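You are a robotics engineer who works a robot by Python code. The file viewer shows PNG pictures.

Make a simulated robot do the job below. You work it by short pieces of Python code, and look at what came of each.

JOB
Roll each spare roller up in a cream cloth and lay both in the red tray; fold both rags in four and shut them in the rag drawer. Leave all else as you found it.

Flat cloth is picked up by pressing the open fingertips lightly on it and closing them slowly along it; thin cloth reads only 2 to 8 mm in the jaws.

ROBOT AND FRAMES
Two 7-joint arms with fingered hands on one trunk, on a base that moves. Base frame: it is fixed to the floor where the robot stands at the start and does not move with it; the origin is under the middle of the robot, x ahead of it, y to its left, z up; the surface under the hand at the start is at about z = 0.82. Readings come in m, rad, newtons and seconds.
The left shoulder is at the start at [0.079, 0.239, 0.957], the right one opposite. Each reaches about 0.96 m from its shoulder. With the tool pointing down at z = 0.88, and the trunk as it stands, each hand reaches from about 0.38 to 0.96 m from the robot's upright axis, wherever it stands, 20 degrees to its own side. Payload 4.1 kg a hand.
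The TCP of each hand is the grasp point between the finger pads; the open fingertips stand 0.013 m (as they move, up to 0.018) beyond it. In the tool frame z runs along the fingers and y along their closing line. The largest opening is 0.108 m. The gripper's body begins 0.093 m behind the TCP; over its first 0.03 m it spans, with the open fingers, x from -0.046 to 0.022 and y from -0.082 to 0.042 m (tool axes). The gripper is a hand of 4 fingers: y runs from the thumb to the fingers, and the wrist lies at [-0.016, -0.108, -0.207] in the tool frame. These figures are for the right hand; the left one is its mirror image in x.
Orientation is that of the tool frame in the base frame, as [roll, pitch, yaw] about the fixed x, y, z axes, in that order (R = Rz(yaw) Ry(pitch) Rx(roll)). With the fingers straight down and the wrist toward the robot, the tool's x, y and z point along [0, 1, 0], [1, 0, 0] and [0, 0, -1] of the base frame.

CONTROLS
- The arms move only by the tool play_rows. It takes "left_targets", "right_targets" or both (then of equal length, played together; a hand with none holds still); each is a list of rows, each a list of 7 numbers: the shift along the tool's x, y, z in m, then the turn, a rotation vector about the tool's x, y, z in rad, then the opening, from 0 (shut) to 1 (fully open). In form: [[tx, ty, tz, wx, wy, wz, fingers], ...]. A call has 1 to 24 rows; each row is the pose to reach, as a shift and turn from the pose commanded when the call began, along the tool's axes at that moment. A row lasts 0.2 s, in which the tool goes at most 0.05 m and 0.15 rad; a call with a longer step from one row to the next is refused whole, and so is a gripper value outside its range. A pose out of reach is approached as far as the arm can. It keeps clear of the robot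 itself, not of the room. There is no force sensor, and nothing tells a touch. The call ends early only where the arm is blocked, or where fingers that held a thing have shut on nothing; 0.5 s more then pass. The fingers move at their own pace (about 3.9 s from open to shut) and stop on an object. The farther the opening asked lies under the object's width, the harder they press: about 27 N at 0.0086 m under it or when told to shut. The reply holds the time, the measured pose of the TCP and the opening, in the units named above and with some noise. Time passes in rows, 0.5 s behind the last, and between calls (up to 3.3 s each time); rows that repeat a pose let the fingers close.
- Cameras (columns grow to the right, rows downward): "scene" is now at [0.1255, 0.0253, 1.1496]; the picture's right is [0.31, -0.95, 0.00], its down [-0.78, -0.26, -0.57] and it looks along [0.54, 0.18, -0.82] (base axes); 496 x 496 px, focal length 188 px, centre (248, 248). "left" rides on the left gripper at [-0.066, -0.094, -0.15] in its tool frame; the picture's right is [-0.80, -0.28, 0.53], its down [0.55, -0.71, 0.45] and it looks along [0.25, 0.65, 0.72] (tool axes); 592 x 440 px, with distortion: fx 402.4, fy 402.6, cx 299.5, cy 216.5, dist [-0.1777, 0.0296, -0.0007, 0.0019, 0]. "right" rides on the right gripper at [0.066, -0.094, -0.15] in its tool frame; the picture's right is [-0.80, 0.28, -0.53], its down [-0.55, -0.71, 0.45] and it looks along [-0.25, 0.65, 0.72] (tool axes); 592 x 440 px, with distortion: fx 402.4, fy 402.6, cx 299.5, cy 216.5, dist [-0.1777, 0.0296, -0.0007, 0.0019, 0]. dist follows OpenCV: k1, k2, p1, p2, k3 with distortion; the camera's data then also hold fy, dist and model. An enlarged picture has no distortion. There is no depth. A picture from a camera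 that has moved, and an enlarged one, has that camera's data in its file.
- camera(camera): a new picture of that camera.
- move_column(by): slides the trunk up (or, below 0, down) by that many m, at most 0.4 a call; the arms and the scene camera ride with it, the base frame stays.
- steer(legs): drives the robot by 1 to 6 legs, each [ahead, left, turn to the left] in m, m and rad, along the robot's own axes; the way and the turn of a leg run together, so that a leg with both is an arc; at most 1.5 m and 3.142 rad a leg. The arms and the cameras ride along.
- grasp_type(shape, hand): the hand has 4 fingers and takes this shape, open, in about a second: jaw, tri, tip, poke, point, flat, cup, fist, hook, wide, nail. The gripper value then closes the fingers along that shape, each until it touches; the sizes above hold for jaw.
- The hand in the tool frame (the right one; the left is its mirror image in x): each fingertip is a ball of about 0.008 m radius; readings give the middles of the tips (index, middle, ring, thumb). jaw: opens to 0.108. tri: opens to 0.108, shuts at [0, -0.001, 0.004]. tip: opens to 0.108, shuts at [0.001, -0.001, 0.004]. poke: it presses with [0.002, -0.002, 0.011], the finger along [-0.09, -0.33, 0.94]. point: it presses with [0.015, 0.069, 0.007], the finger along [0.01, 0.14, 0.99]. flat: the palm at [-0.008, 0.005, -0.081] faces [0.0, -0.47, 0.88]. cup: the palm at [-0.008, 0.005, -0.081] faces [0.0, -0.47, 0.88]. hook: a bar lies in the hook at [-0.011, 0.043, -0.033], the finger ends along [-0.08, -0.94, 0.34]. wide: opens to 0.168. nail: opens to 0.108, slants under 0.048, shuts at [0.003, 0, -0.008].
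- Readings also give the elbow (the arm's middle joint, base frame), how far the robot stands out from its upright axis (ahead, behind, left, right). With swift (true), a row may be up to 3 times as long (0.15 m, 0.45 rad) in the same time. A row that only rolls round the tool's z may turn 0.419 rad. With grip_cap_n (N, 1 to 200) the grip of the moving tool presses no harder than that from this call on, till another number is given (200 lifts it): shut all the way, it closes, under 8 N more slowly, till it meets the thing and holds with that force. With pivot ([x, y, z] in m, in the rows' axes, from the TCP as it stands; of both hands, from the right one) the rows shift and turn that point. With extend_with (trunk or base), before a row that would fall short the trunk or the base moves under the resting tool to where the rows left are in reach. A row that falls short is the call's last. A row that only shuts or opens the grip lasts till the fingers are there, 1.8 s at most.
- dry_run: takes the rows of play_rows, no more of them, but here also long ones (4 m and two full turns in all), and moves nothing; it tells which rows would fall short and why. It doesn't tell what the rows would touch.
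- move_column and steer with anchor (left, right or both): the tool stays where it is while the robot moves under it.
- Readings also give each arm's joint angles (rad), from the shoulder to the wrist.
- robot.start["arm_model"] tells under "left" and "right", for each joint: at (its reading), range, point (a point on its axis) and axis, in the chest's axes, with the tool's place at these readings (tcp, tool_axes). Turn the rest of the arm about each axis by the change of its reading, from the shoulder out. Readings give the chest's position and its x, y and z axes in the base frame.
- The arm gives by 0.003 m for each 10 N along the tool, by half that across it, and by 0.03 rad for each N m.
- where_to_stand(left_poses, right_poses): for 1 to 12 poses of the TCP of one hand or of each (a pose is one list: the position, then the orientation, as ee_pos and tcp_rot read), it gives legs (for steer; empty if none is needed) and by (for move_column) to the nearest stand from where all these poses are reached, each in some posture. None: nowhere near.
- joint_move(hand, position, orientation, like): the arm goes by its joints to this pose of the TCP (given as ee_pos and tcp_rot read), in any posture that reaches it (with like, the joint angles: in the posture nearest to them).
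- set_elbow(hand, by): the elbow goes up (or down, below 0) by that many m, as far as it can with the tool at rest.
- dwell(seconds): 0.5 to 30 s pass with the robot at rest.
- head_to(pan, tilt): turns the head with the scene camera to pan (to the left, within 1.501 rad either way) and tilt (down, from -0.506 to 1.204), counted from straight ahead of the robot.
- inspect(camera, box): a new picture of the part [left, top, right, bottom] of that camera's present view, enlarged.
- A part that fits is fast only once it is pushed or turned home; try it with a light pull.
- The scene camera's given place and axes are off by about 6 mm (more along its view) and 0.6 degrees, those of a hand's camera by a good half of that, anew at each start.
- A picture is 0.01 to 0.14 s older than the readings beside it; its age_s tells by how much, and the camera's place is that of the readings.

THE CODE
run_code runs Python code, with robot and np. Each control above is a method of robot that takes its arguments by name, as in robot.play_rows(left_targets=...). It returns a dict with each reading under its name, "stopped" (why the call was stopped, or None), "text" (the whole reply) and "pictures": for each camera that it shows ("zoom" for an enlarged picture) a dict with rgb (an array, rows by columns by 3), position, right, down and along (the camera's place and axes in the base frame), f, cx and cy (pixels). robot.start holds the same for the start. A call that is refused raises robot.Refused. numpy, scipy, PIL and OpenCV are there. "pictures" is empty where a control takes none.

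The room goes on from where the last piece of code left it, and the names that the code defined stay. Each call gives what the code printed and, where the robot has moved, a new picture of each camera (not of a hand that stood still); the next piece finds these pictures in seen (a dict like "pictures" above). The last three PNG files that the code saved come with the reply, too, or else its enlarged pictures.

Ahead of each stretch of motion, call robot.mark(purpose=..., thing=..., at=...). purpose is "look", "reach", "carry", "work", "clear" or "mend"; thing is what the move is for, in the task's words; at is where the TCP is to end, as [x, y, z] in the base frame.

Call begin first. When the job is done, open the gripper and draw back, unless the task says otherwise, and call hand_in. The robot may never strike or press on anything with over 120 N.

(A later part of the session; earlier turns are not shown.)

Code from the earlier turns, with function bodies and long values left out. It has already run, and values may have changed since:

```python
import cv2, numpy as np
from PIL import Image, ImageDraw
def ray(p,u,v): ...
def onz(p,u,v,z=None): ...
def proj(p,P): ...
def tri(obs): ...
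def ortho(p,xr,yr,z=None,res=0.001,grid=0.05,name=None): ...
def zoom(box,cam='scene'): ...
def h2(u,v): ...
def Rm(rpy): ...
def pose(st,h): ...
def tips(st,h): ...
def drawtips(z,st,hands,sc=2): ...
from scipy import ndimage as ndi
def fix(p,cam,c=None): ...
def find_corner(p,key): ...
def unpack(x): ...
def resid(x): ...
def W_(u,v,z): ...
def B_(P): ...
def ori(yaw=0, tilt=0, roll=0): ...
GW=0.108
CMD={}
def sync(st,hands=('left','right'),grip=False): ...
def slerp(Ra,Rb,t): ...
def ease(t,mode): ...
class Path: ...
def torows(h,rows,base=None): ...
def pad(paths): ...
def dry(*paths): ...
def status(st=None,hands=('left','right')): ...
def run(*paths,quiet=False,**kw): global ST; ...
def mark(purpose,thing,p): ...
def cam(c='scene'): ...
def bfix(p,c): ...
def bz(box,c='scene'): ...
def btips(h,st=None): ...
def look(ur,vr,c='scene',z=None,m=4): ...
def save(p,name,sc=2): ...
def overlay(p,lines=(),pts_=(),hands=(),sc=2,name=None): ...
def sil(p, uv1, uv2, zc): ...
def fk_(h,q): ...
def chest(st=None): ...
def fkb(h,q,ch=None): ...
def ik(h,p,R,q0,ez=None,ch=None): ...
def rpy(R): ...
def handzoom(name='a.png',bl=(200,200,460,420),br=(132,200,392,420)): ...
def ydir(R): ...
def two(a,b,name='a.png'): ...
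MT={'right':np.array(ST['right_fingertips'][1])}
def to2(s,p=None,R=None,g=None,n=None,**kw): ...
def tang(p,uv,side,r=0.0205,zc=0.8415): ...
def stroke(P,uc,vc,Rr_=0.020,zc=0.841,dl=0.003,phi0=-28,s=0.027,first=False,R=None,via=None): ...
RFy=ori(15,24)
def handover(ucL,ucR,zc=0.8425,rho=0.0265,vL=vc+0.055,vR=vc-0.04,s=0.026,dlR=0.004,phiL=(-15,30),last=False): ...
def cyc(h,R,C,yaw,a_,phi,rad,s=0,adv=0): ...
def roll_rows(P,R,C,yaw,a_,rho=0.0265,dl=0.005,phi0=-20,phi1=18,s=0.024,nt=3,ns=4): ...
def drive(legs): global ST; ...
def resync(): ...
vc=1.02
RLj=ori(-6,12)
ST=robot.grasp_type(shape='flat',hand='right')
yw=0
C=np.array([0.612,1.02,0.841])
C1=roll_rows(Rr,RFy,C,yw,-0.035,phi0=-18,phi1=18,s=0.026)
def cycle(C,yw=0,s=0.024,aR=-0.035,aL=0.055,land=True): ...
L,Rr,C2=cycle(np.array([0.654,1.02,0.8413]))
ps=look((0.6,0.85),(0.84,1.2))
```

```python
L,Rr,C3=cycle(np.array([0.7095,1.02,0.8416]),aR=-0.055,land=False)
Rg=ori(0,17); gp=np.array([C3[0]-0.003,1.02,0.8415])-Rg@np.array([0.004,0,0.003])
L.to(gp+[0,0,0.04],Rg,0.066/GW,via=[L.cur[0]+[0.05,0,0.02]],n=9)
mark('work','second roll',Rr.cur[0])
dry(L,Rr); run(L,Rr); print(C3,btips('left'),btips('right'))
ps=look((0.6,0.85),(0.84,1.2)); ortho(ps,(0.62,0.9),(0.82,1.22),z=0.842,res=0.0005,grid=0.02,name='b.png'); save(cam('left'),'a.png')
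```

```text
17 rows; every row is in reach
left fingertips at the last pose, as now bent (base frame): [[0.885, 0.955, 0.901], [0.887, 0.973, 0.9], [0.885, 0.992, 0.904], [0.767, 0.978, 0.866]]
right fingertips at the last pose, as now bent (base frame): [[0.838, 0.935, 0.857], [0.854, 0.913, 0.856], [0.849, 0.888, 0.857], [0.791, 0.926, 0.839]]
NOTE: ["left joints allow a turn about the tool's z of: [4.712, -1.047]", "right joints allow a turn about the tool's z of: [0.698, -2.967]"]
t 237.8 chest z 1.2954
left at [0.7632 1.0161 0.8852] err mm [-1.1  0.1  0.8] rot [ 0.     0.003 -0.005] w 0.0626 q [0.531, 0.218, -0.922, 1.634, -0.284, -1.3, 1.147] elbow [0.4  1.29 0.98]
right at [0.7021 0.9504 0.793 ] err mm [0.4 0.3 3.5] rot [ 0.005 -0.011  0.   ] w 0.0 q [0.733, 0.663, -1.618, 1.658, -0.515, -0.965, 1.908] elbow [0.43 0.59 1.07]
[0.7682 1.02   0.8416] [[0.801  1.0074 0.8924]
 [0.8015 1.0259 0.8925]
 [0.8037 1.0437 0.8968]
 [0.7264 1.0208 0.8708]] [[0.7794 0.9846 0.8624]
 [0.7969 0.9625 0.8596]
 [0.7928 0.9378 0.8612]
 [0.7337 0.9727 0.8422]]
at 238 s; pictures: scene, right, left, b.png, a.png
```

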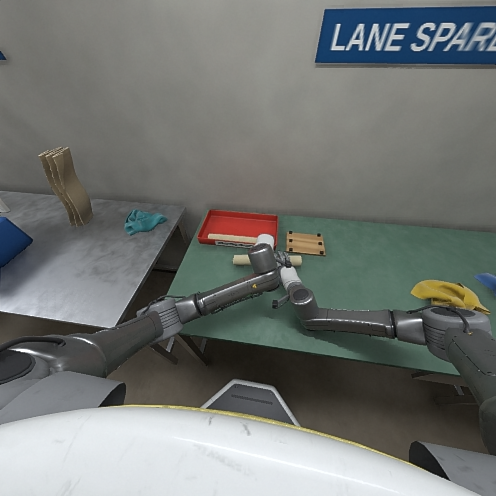

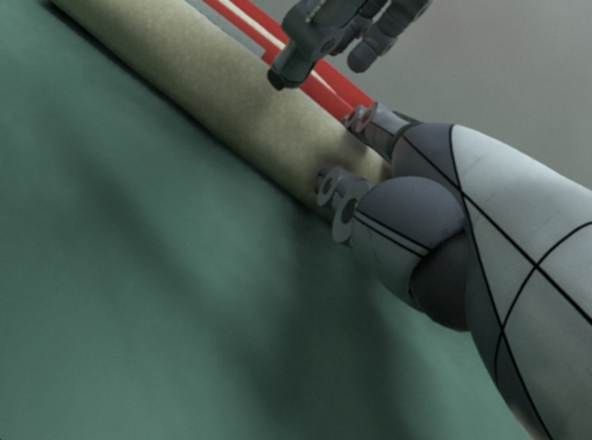

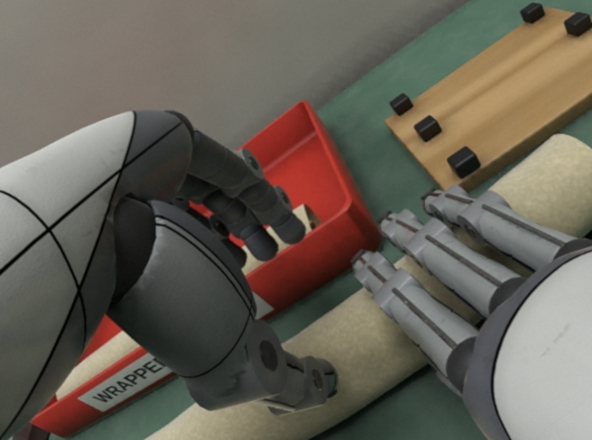

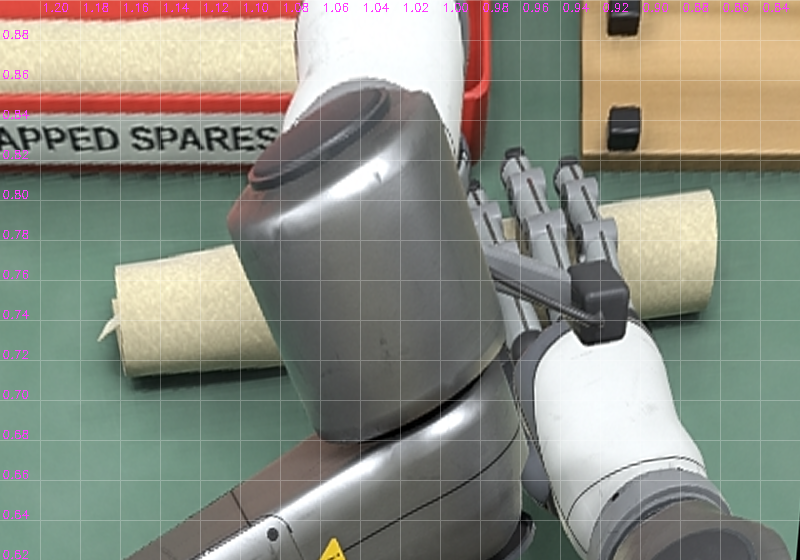

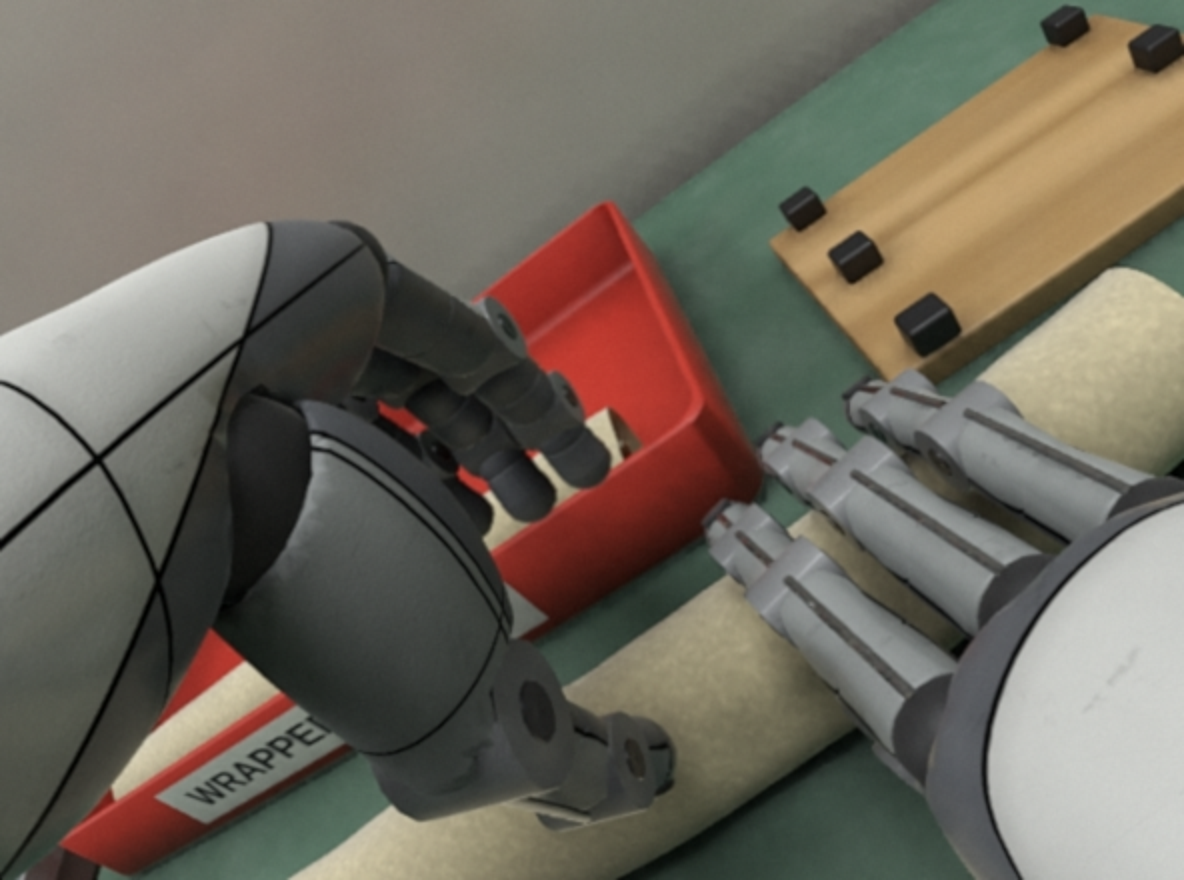

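```python
Rg=ori(7,16); gp=np.array([0.759,1.018,0.8415])-Rg@np.array([0.004,0,0.003])
mark('reach','second roll',gp)
L=Path('left').to(gp+[0,0,0.001],Rg,0.058/GW,n=4,e='out').to(gp,g=0.044/GW,n=3,e='lin').hold(2,g=0.028/GW)
run(L,grip_cap_n=22); print(btips('left'))
mark('clear','second roll',[0.58,0.80,0.90])
Rr=Path('right').to(d=[-0.006,-0.004,0.018],n=1).to([0.58,0.80,0.90],ori(10,10),via=[[0.65,0.85,0.85]],n=7)
run(Rr)
save(cam('left'),'a.png')
```

```text
NOTE: ["left joints allow a turn about the tool's z of: [1.745, -0.175]"]
t 241.5 chest z 1.2954
left at [0.7569 1.0135 0.8448] err mm [-1.7 -0.4  0.4] rot [ 0.    -0.    -0.004] w 0.0313 q [0.494, 0.145, -0.929, 1.504, -0.391, -1.311, 1.262] elbow [0.38 1.27 0.97]
[[0.7815 1.0073 0.8465]
 [0.7796 1.0258 0.847 ]
 [0.7741 1.044  0.8505]
 [0.729  1.0132 0.8329]]
NOTE: ["right joints allow a turn about the tool's z of: [1.047, -5.934]"]
t 243.7 chest z 1.296
right at [0.5804 0.7994 0.9008] err mm [ 0.4 -0.6  0.8] rot [ 0.003 -0.005  0.002] w 0.0 q [0.761, 1.203, -1.663, 2.34, -0.216, -1.112, 1.763] elbow [0.36 0.45 1.2 ]
at 244 s; pictures: scene, right, left, a.png
```

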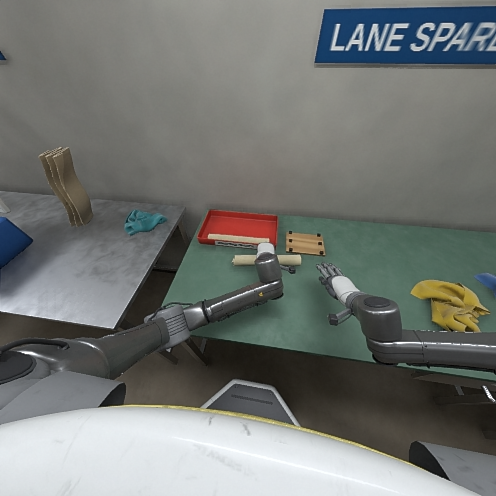

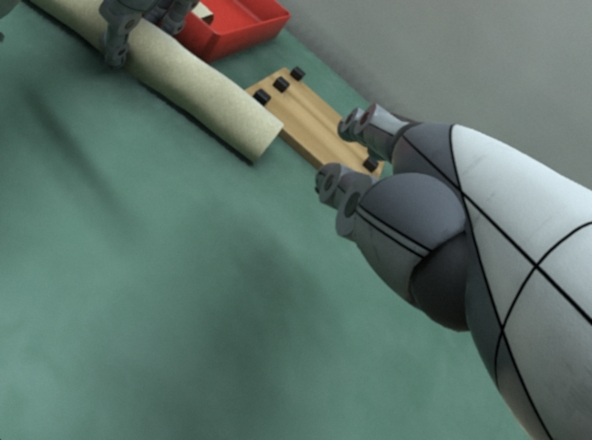

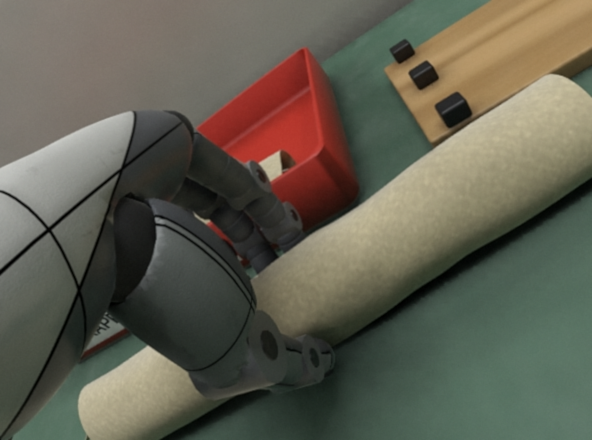

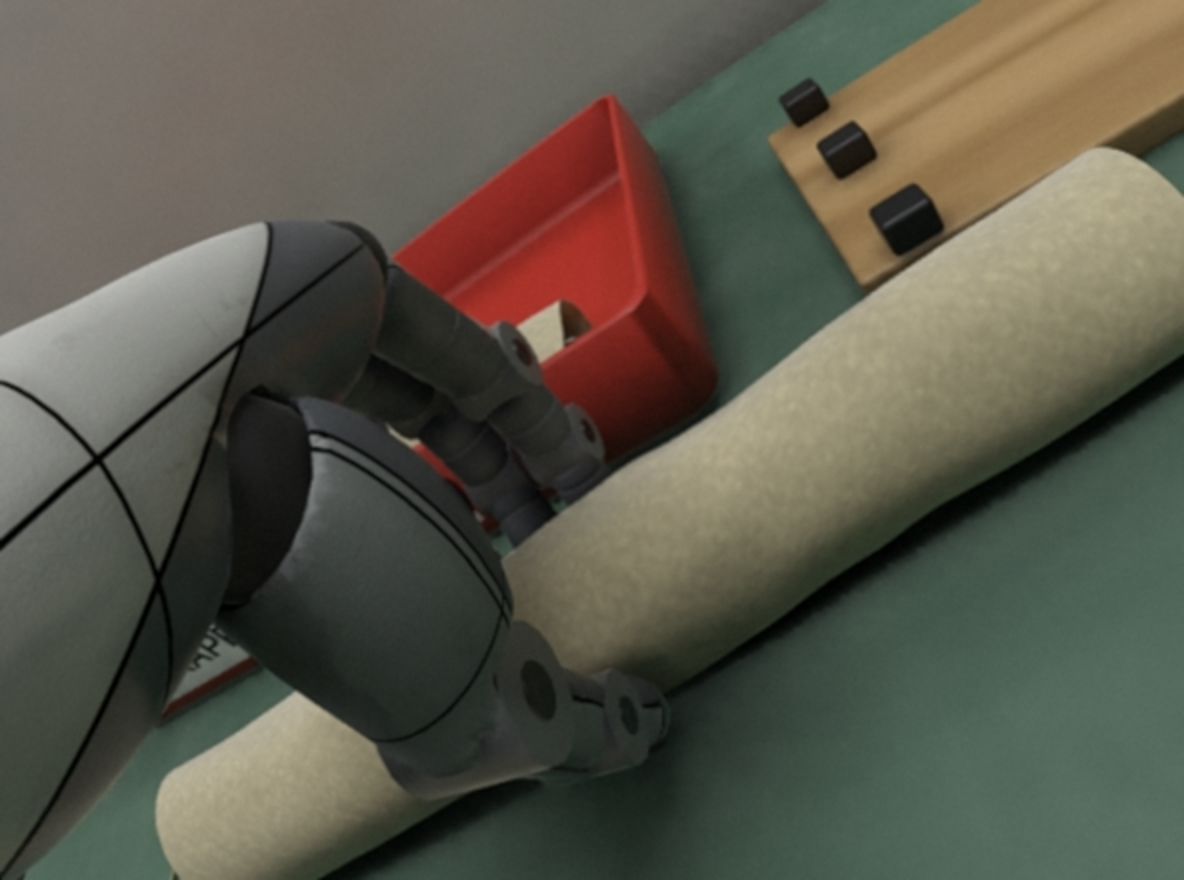

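```python
mark('carry','second roll',[0.923,1.164,0.853])
L=Path('left').to(d=[-0.004,0,0.035],n=3,e='in').to([0.985,1.164,0.925],ori(0,7),via=[[0.76,1.03,0.98],[0.93,1.16,0.99]],n=12,e='out')
L2=Path('left',L.cur).to([0.985,1.164,0.892],n=3,e='in').to([0.924,1.164,0.8545],ori(0,-17),via=[[0.955,1.164,0.879]],n=10,e='out')
T=Path('left'); T.rows=L.rows+L2.rows; T.cur=T.rows[-1]; dry(T)
run(L); save(cam('left'),'a.png'); save(look((0.85,1.05),(0.97,1.39),z=0.87),'b.png')
```

```text
28 rows; every row is in reach
left fingertips at the last pose, as now bent (base frame): [[1.014, 1.095, 0.844], [1.015, 1.114, 0.844], [1.016, 1.132, 0.849], [0.963, 1.109, 0.86]]
NOTE: ["left joints allow a turn about the tool's z of: [0.698, -0.873]"]
t 247.8 chest z 1.2946
left at [0.9845 1.1636 0.9254] err mm [-0.5 -0.4  0.4] rot [-0.003  0.004  0.004] w 0.0282 q [0.972, 0.304, -0.689, 0.915, 0.342, -0.949, 0.73] elbow [0.53 1.29 1.11]
at 248 s; pictures: scene, left, a.png, b.png
```

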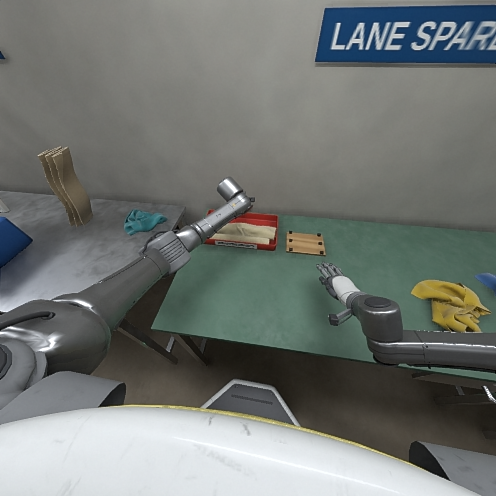

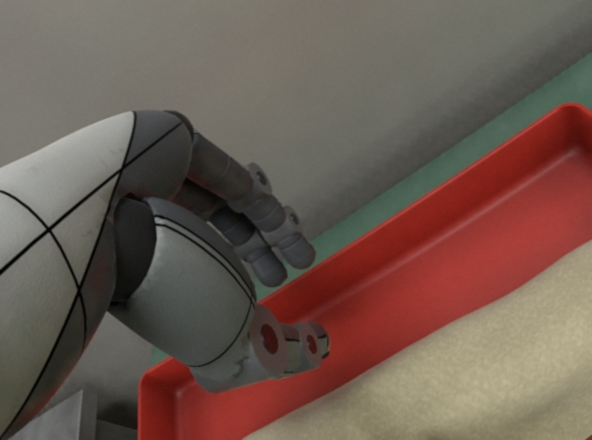

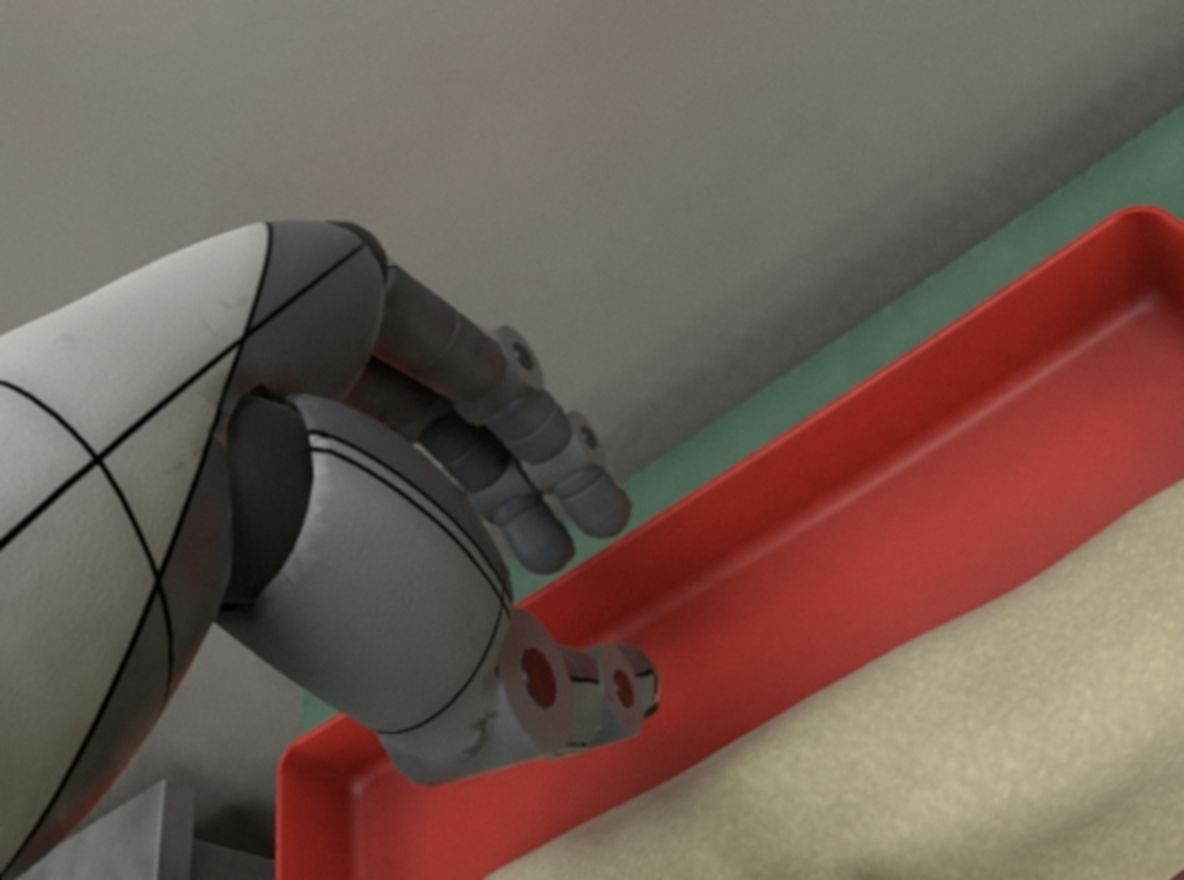

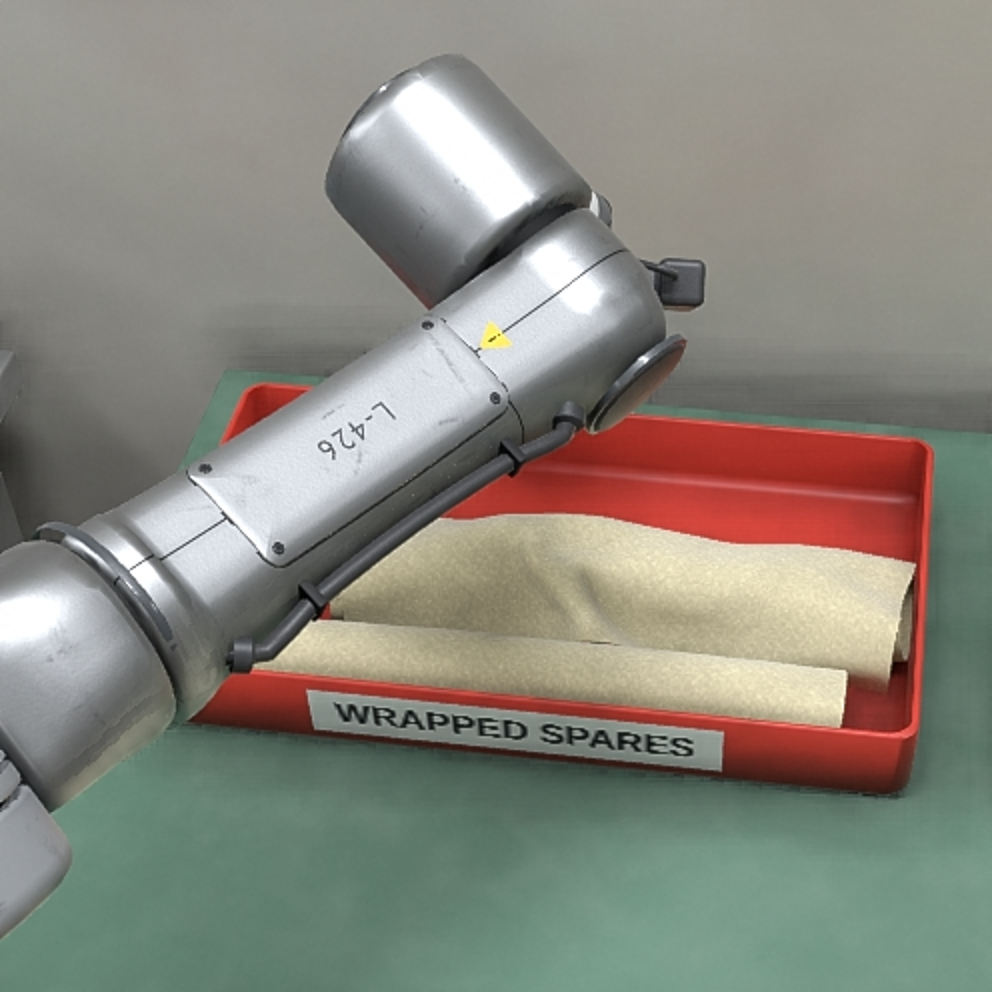

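```python
mark('mend','second roll',[0.88,1.24,0.97])
L=Path('left').to([0.86,1.25,0.965],ori(-12,0),0.085/GW,n=7)
run(L); pl=cam('left'); save(pl,'a.png'); ps=look((0.85,1.05),(0.97,1.39),z=0.85); save(ps,'b.png')
zl=bz((380,0,592,200),'left'); save(zl,'c.png')
```

```text
NOTE: ["left joints allow a turn about the tool's z of: [1.571, -2.269]"]
t 250.2 chest z 1.2962
left at [0.8598 1.2498 0.9657] err mm [-0.2 -0.2  0.7] rot [-0.002  0.    -0.   ] w 0.087 q [0.723, 0.641, -0.583, 1.597, 0.623, -1.262, 0.524] elbow [0.46 1.44 1.09]
at 250 s; pictures: scene, left, a.png, b.png, c.png
```

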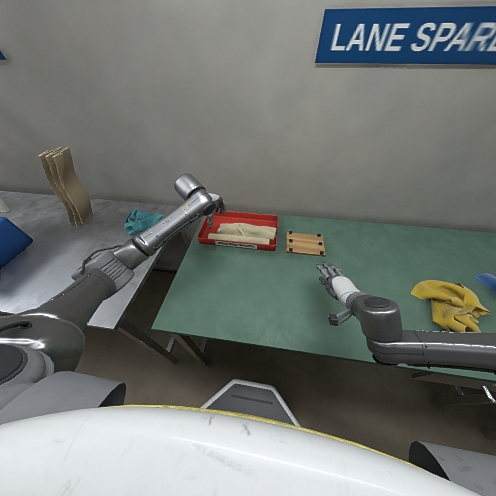

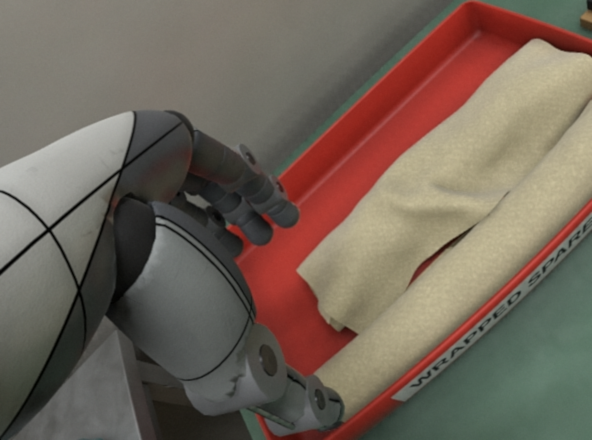

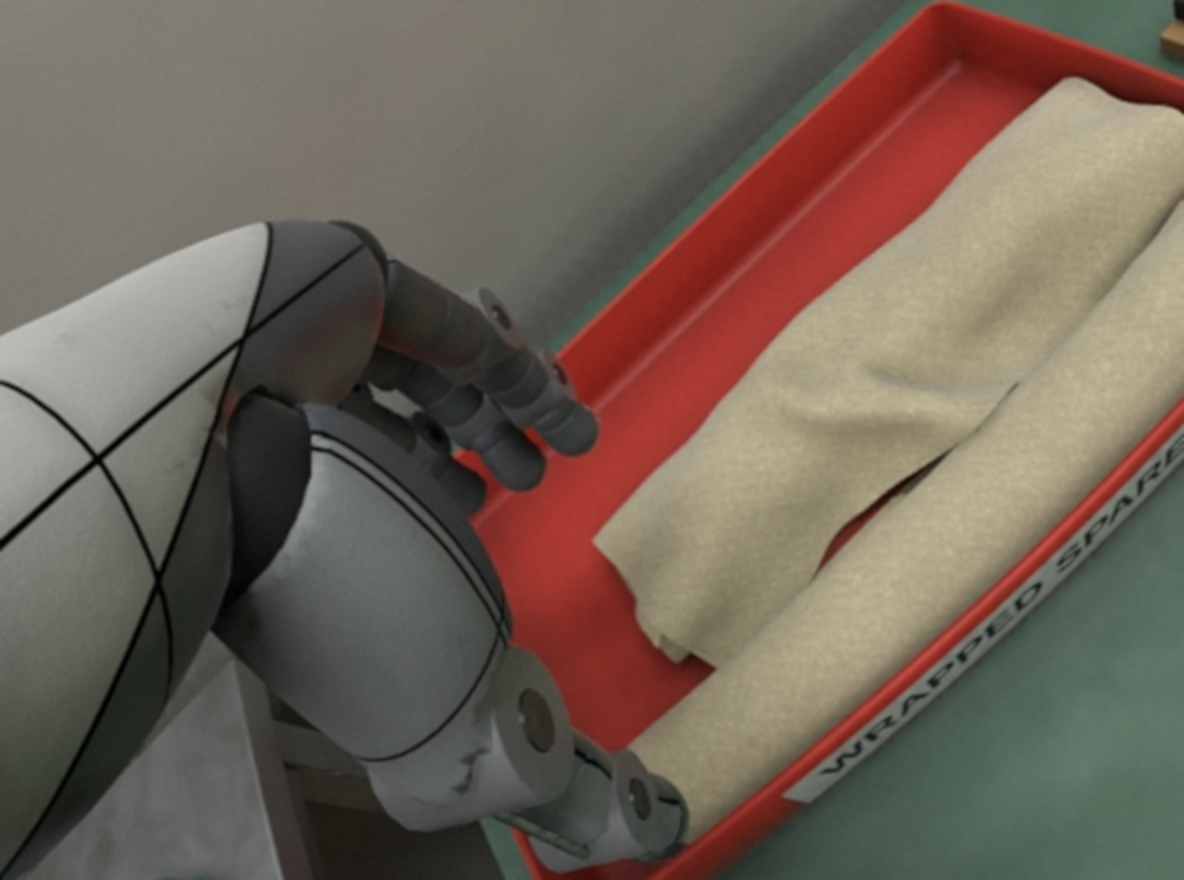

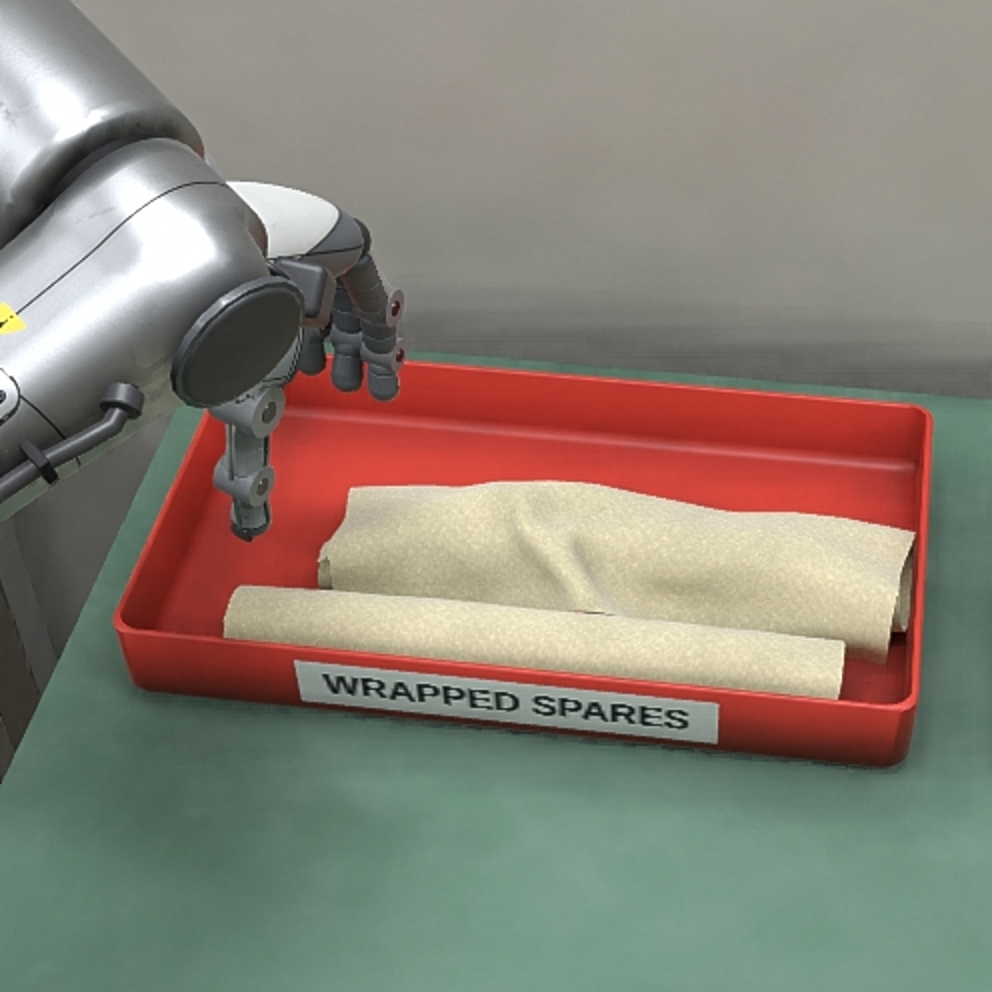

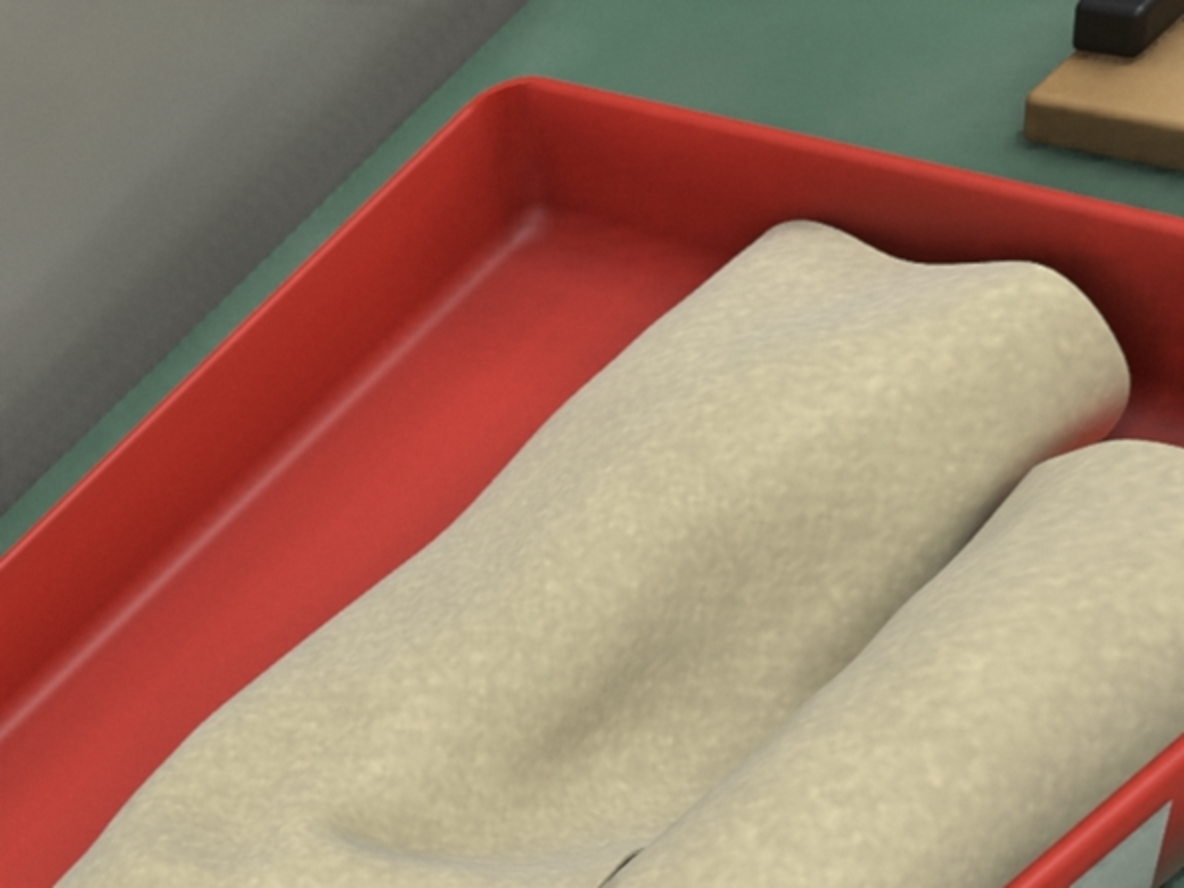

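```python
def mosaic(c,ur,vr,zr=(0.82,0.9),box=None):
    # enlarged tiles of one camera that cover a bench region
    p=cam(c); uv=proj(p,np.array([[u,v,z] for u in np.linspace(*ur,5) for v in np.linspace(*vr,5) for z in zr])); h,w=p['rgb'].shape[:2]
    lo=np.clip(uv.min(0)-2,0,[w,h]); hi=np.clip(uv.max(0)+2,0,[w,h]); bw,bh=box or ((83,83) if c=='scene' else (240,180))
    nx=int(max(1,np.ceil((hi[0]-lo[0])/(bw-4)))); ny=int(max(1,np.ceil((hi[1]-lo[1])/(bh-4)))); T=[]
    for x in (np.linspace(lo[0],hi[0]-bw,nx) if nx>1 else [(lo[0]+hi[0]-bw)/2]):
        for y in (np.linspace(lo[1],hi[1]-bh,ny) if ny>1 else [(lo[1]+hi[1]-bh)/2]):
            x=float(np.clip(x,0,w-bw)); y=float(np.clip(y,0,h-bh)); T.append(bz([x,y,x+bw,y+bh],c))
    return T
def grid3(ur,vr,res): 
    return np.meshgrid(np.arange(ur[1],ur[0],-res),np.arange(vr[1],vr[0],-res),indexing='ij')
def warp(T,U,V,Z,gray=False):
    out=None; best=np.full(U.shape,-1.0); P=np.stack([U,V,Z+0*U],-1)
    for p in T:
        uv=proj(p,P).astype(np.float32); h,w=p['rgb'].shape[:2]
        m=np.minimum(np.minimum(uv[...,0],w-1-uv[...,0]),np.minimum(uv[...,1],h-1-uv[...,1]))
        if gray:
            if 'g' not in p: p['g']=np.log(p['rgb'].astype(np.float32).mean(2)+8)
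            src=p['g']
        else: src=np.ascontiguousarray(p['rgb'])
        im=cv2.remap(src,uv[...,0],uv[...,1],cv2.INTER_LINEAR)
        if out is None: out=np.zeros_like(im)
        k=(m>best)&(m>=0); out[k]=im[k]; best[k]=m[k]
    return out,best>=0
def sweep(Ts,ur,vr,zs,res=0.0008,s1=0.7,s2=3,win=7):
    U,V=grid3(ur,vr,res); G=lambda a,s:cv2.GaussianBlur(a,(0,0),s); C=[]
    for z in zs:
        I=[]
        for T in Ts:
            a,ok=warp(T,U,V,z,True); a=G(a,s1)-G(a,s2); a=a/np.sqrt(G(a*a,4)+1e-5); I.append((a*ok,ok))
        sc=0;n=0
        for i in range(len(I)):
            for j in range(i): sc=sc+G(I[i][0]*I[j][0],win); n+=1
        C.append(sc/n)
    C=np.array(C); C=ndi.gaussian_filter1d(C,0.8,axis=0); return U,V,np.asarray(zs)[C.argmax(0)],C.max(0)
def label(im,ur,vr,res,grid):
    im=np.ascontiguousarray(im); ov=im.copy()
    for g in np.arange(np.ceil(ur[0]/grid)*grid,ur[1],grid):
        r=int(round((ur[1]-g)/res)); cv2.line(ov,(0,r),(im.shape[1],r),(255,255,255),1)
    for g in np.arange(np.ceil(vr[0]/grid)*grid,vr[1],grid):
        c=int(round((vr[1]-g)/res)); cv2.line(ov,(c,0),(c,im.shape[0]),(255,255,255),1)
    im=cv2.addWeighted(im,0.78,ov,0.22,0)
    for g in np.arange(np.ceil(ur[0]/grid)*grid,ur[1],grid): cv2.putText(im,'%.2f'%g,(2,int(round((ur[1]-g)/res))-2),0,0.38,(255,60,255),1)
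    for g in np.arange(np.ceil(vr[0]/grid)*grid,vr[1],grid): cv2.putText(im,'%.2f'%g,(int(round((vr[1]-g)/res))+2,11),0,0.38,(255,60,255),1)
    return im
def hviz(H,Cf,z0,z1,th=0.15):
    im=cv2.applyColorMap(np.clip((H-z0)/(z1-z0)*255,0,255).astype(np.uint8),cv2.COLORMAP_TURBO)[...,::-1].copy(); im[Cf<th]=0; return im
ur,vr=(0.83,1.03),(0.97,1.33)
Ts=[mosaic('scene',ur,vr),mosaic('left',ur,vr)]
U,V,H,Cf=sweep(Ts,ur,vr,np.arange(0.82,0.895,0.0012),res=0.0006,s1=1.2,s2=5,win=8)
Image.fromarray(np.vstack([label(hviz(H,Cf,0.82,0.89),ur,vr,0.0006,0.02),label(warp(Ts[1],U,V,ndi.median_filter(H,15))[0],ur,vr,0.0006,0.02)])).save('a.png')
for v in (1.04,1.08,1.12,1.2,1.24):
    j=np.argmin(abs(V[0]-v)); print(v,[(round(U[i,0],3),round(H[i,j],3),round(float(Cf[i,j]),1)) for i in range(50,260,17)])
```

```text
1.04 [(np.float64(1.0), np.float64(0.842), 0.2), (np.float64(0.99), np.float64(0.848), 0.2), (np.float64(0.98), np.float64(0.85), 0.2), (np.float64(0.969), np.float64(0.854), 0.7), (np.float64(0.959), np.float64(0.857), 0.4), (np.float64(0.949), np.float64(0.822), 0.2), (np.float64(0.939), np.float64(0.866), 0.4), (np.float64(0.929), np.float64(0.866), 0.5), (np.float64(0.918), np.float64(0.863), 0.5), (np.float64(0.908), np.float64(0.854), 0.3), (np.float64(0.898), np.float64(0.848), 0.3), (np.float64(0.888), np.float64(0.852), 0.5), (np.float64(0.878), np.float64(0.854), 0.4)]
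1.08 [(np.float64(1.0), np.float64(0.837), 0.1), (np.float64(0.99), np.float64(0.844), 0.2), (np.float64(0.98), np.float64(0.851), 0.3), (np.float64(0.969), np.float64(0.851), 0.6), (np.float64(0.959), np.float64(0.856), 0.5), (np.float64(0.949), np.float64(0.894), 0.1), (np.float64(0.939), np.float64(0.866), 0.2), (np.float64(0.929), np.float64(0.866), 0.4), (np.float64(0.918), np.float64(0.862), 0.4), (np.float64(0.908), np.float64(0.849), 0.4), (np.float64(0.898), np.float64(0.836), 0.3), (np.float64(0.888), np.float64(0.858), 0.3), (np.float64(0.878), np.float64(0.858), 0.6)]
1.12 [(np.float64(1.0), np.float64(0.894), 0.1), (np.float64(0.99), np.float64(0.89), 0.2), (np.float64(0.98), np.float64(0.894), 0.2), (np.float64(0.969), np.float64(0.857), 0.6), (np.float64(0.959), np.float64(0.863), 0.6), (np.float64(0.949), np.float64(0.867), 0.3), (np.float64(0.939), np.float64(0.868), 0.5), (np.float64(0.929), np.float64(0.868), 0.7), (np.float64(0.918), np.float64(0.863), 0.5), (np.float64(0.908), np.float64(0.851), 0.5), (np.float64(0.898), np.float64(0.851), 0.3), (np.float64(0.888), np.float64(0.844), 0.2), (np.float64(0.878), np.float64(0.821), 0.2)]
1.2 [(np.float64(1.0), np.float64(0.894), 0.2), (np.float64(0.99), np.float64(0.85), 0.2), (np.float64(0.98), np.float64(0.855), 0.2), (np.float64(0.969), np.float64(0.861), 0.1), (np.float64(0.959), np.float64(0.863), 0.6), (np.float64(0.949), np.float64(0.867), 0.3), (np.float64(0.939), np.float64(0.872), 0.3), (np.float64(0.929), np.float64(0.872), 0.6), (np.float64(0.918), np.float64(0.868), 0.6), (np.float64(0.908), np.float64(0.855), 0.4), (np.float64(0.898), np.float64(0.855), 0.3), (np.float64(0.888), np.float64(0.855), 0.2), (np.float64(0.878), np.float64(0.857), 0.5)]
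1.24 [(np.float64(1.0), np.float64(0.82), 0.1), (np.float64(0.99), np.float64(0.843), 0.3), (np.float64(0.98), np.float64(0.848), 0.3), (np.float64(0.969), np.float64(0.849), 0.6), (np.float64(0.959), np.float64(0.854), 0.5), (np.float64(0.949), np.float64(0.887), 0.2), (np.float64(0.939), np.float64(0.863), 0.3), (np.float64(0.929), np.float64(0.867), 0.5), (np.float64(0.918), np.float64(0.866), 0.6), (np.float64(0.908), np.float64(0.864), 0.6), (np.float64(0.898), np.float64(0.85), 0.3), (np.float64(0.888), np.float64(0.843), 0.2), (np.float64(0.878), np.float64(0.826), 0.1)]
at 250 s; pictures: a.png
```

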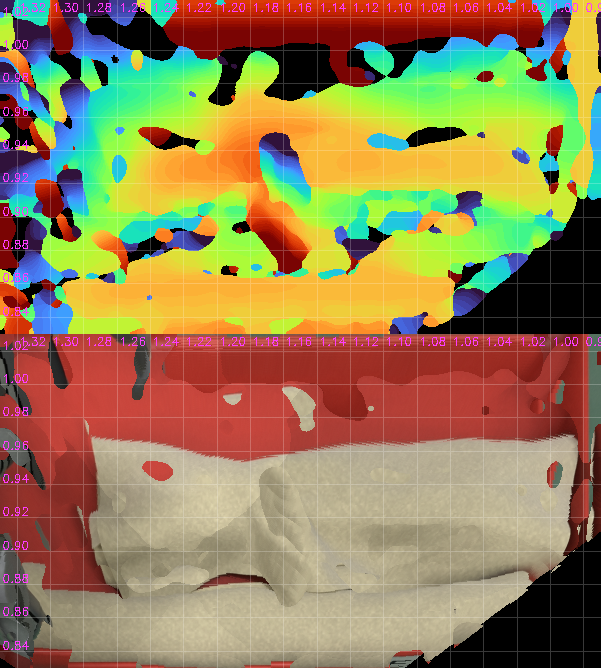

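```python
Rg=ori(0,-4)
mark('mend','second roll',[0.932,1.135,0.848])
L=Path('left').to([0.940,1.135,0.885],Rg,0.068/GW,via=[[0.93,1.14,0.95]],n=6,e='in').to([0.940,1.135,0.8475],n=3,e='out')
dry(L); run(L); print(btips('left')); p0=cam('left')
L=Path('left').to([0.933,1.135,0.8475],g=0.042/GW,n=5,e='lin').hold(1,g=0)
run(L,grip_cap_n=22); print(btips('left')); two(p0,cam('left'),'a.png')
```

```text
9 rows; every row is in reach
left fingertips at the last pose, as now bent (base frame): [[1.056, 1.063, 0.84], [1.057, 1.082, 0.841], [1.059, 1.099, 0.845], [0.956, 1.084, 0.849]]
NOTE: ["left joints allow a turn about the tool's z of: [0.524, -0.524]"]
t 252.5 chest z 1.2962
left at [0.94   1.1346 0.8483] err mm [-0.  -0.4  0.8] rot [ 0.002  0.004 -0.006] w 0.0683 q [0.965, 0.22, -0.747, 0.787, 0.449, -0.988, 0.693] elbow [0.52 1.26 1.1 ]
[[0.9807 1.1256 0.8401]
 [0.9809 1.1432 0.8411]
 [0.9819 1.1612 0.8453]
 [0.8978 1.1391 0.848 ]]
NOTE: ["left joints allow a turn about the tool's z of: [0.698, -0.698]"]
t 254.8 chest z 1.2962
left at [0.9326 1.1344 0.8488] err mm [-0.4 -0.6  1.3] rot [ 0.002  0.002 -0.006] w 0.0367 q [0.939, 0.234, -0.74, 0.848, 0.429, -1.016, 0.707] elbow [0.52 1.27 1.09]
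[[0.9613 1.1263 0.8421]
 [0.9611 1.1445 0.8421]
 [0.9595 1.1607 0.8468]
 [0.9077 1.1358 0.848 ]]
at 255 s; pictures: scene, left, a.png
```

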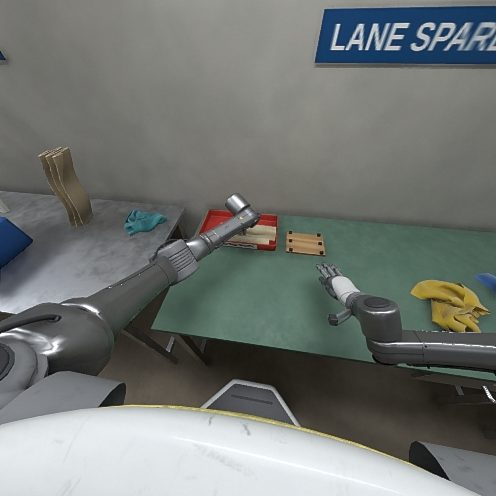

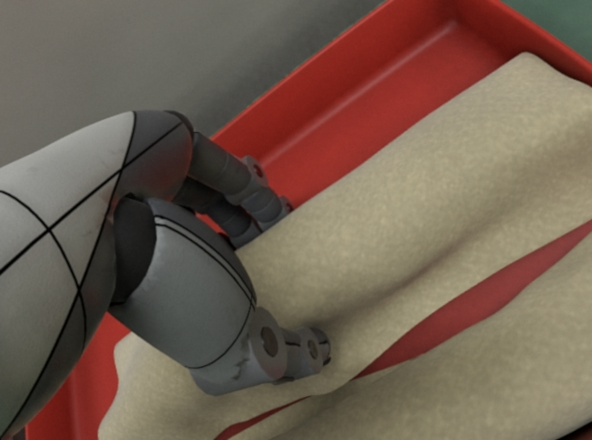

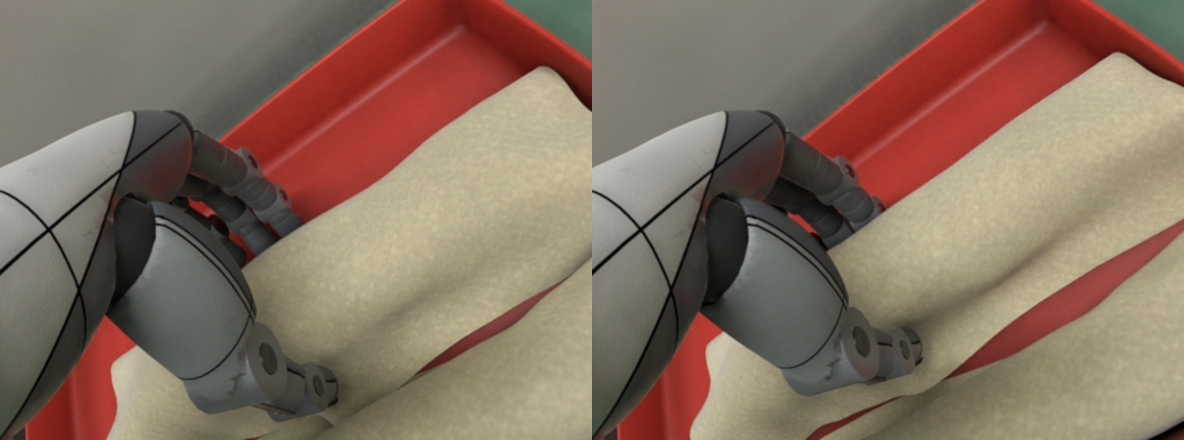

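```python
L=Path('left').to(d=[0.003,0.004,0.02],n=3,e='in')
run(L); p0=cam('left'); print(btips('left'))
if ST['left_grip_width']>0.031:
    L=Path('left').to([0.79,1.03,0.925],ori(0,3),via=[[0.935,1.135,0.96],[0.85,1.06,0.96]],n=13)
    run(L); print(btips('left'))
two(p0,cam('left'),'a.png'); save(cam('right'),'c.png'); save(look((0.72,0.95),(0.85,1.3),z=0.87),'b.png')
```

```text
NOTE: ["left joints allow a turn about the tool's z of: [0.698, -0.698]"]
t 259.6 chest z 1.2947
left at [0.9358 1.1379 0.8676] err mm [-0.2 -1.1  0.1] rot [ 0.002  0.004 -0.006] w 0.0347 q [0.953, 0.267, -0.752, 0.904, 0.457, -1.059, 0.717] elbow [0.52 1.28 1.1 ]
[[0.9645 1.1298 0.8608]
 [0.9636 1.1478 0.8611]
 [0.9626 1.1642 0.8656]
 [0.9109 1.1393 0.8668]]
NOTE: ["left joints allow a turn about the tool's z of: [2.618, -1.396]"]
t 263.0 chest z 1.2952
left at [0.7889 1.0291 0.9262] err mm [-1.1 -0.9  1.2] rot [0.002 0.004 0.003] w 0.0061 q [0.71, 0.243, -0.824, 1.628, 0.103, -1.504, 1.03] elbow [0.46 1.29 1.02]
[[0.8053 1.0199 0.9219]
 [0.8006 1.0404 0.9225]
 [0.7966 1.0564 0.9273]
 [0.7924 1.0262 0.9272]]
at 264 s; pictures: scene, left, a.png, c.png, b.png
```

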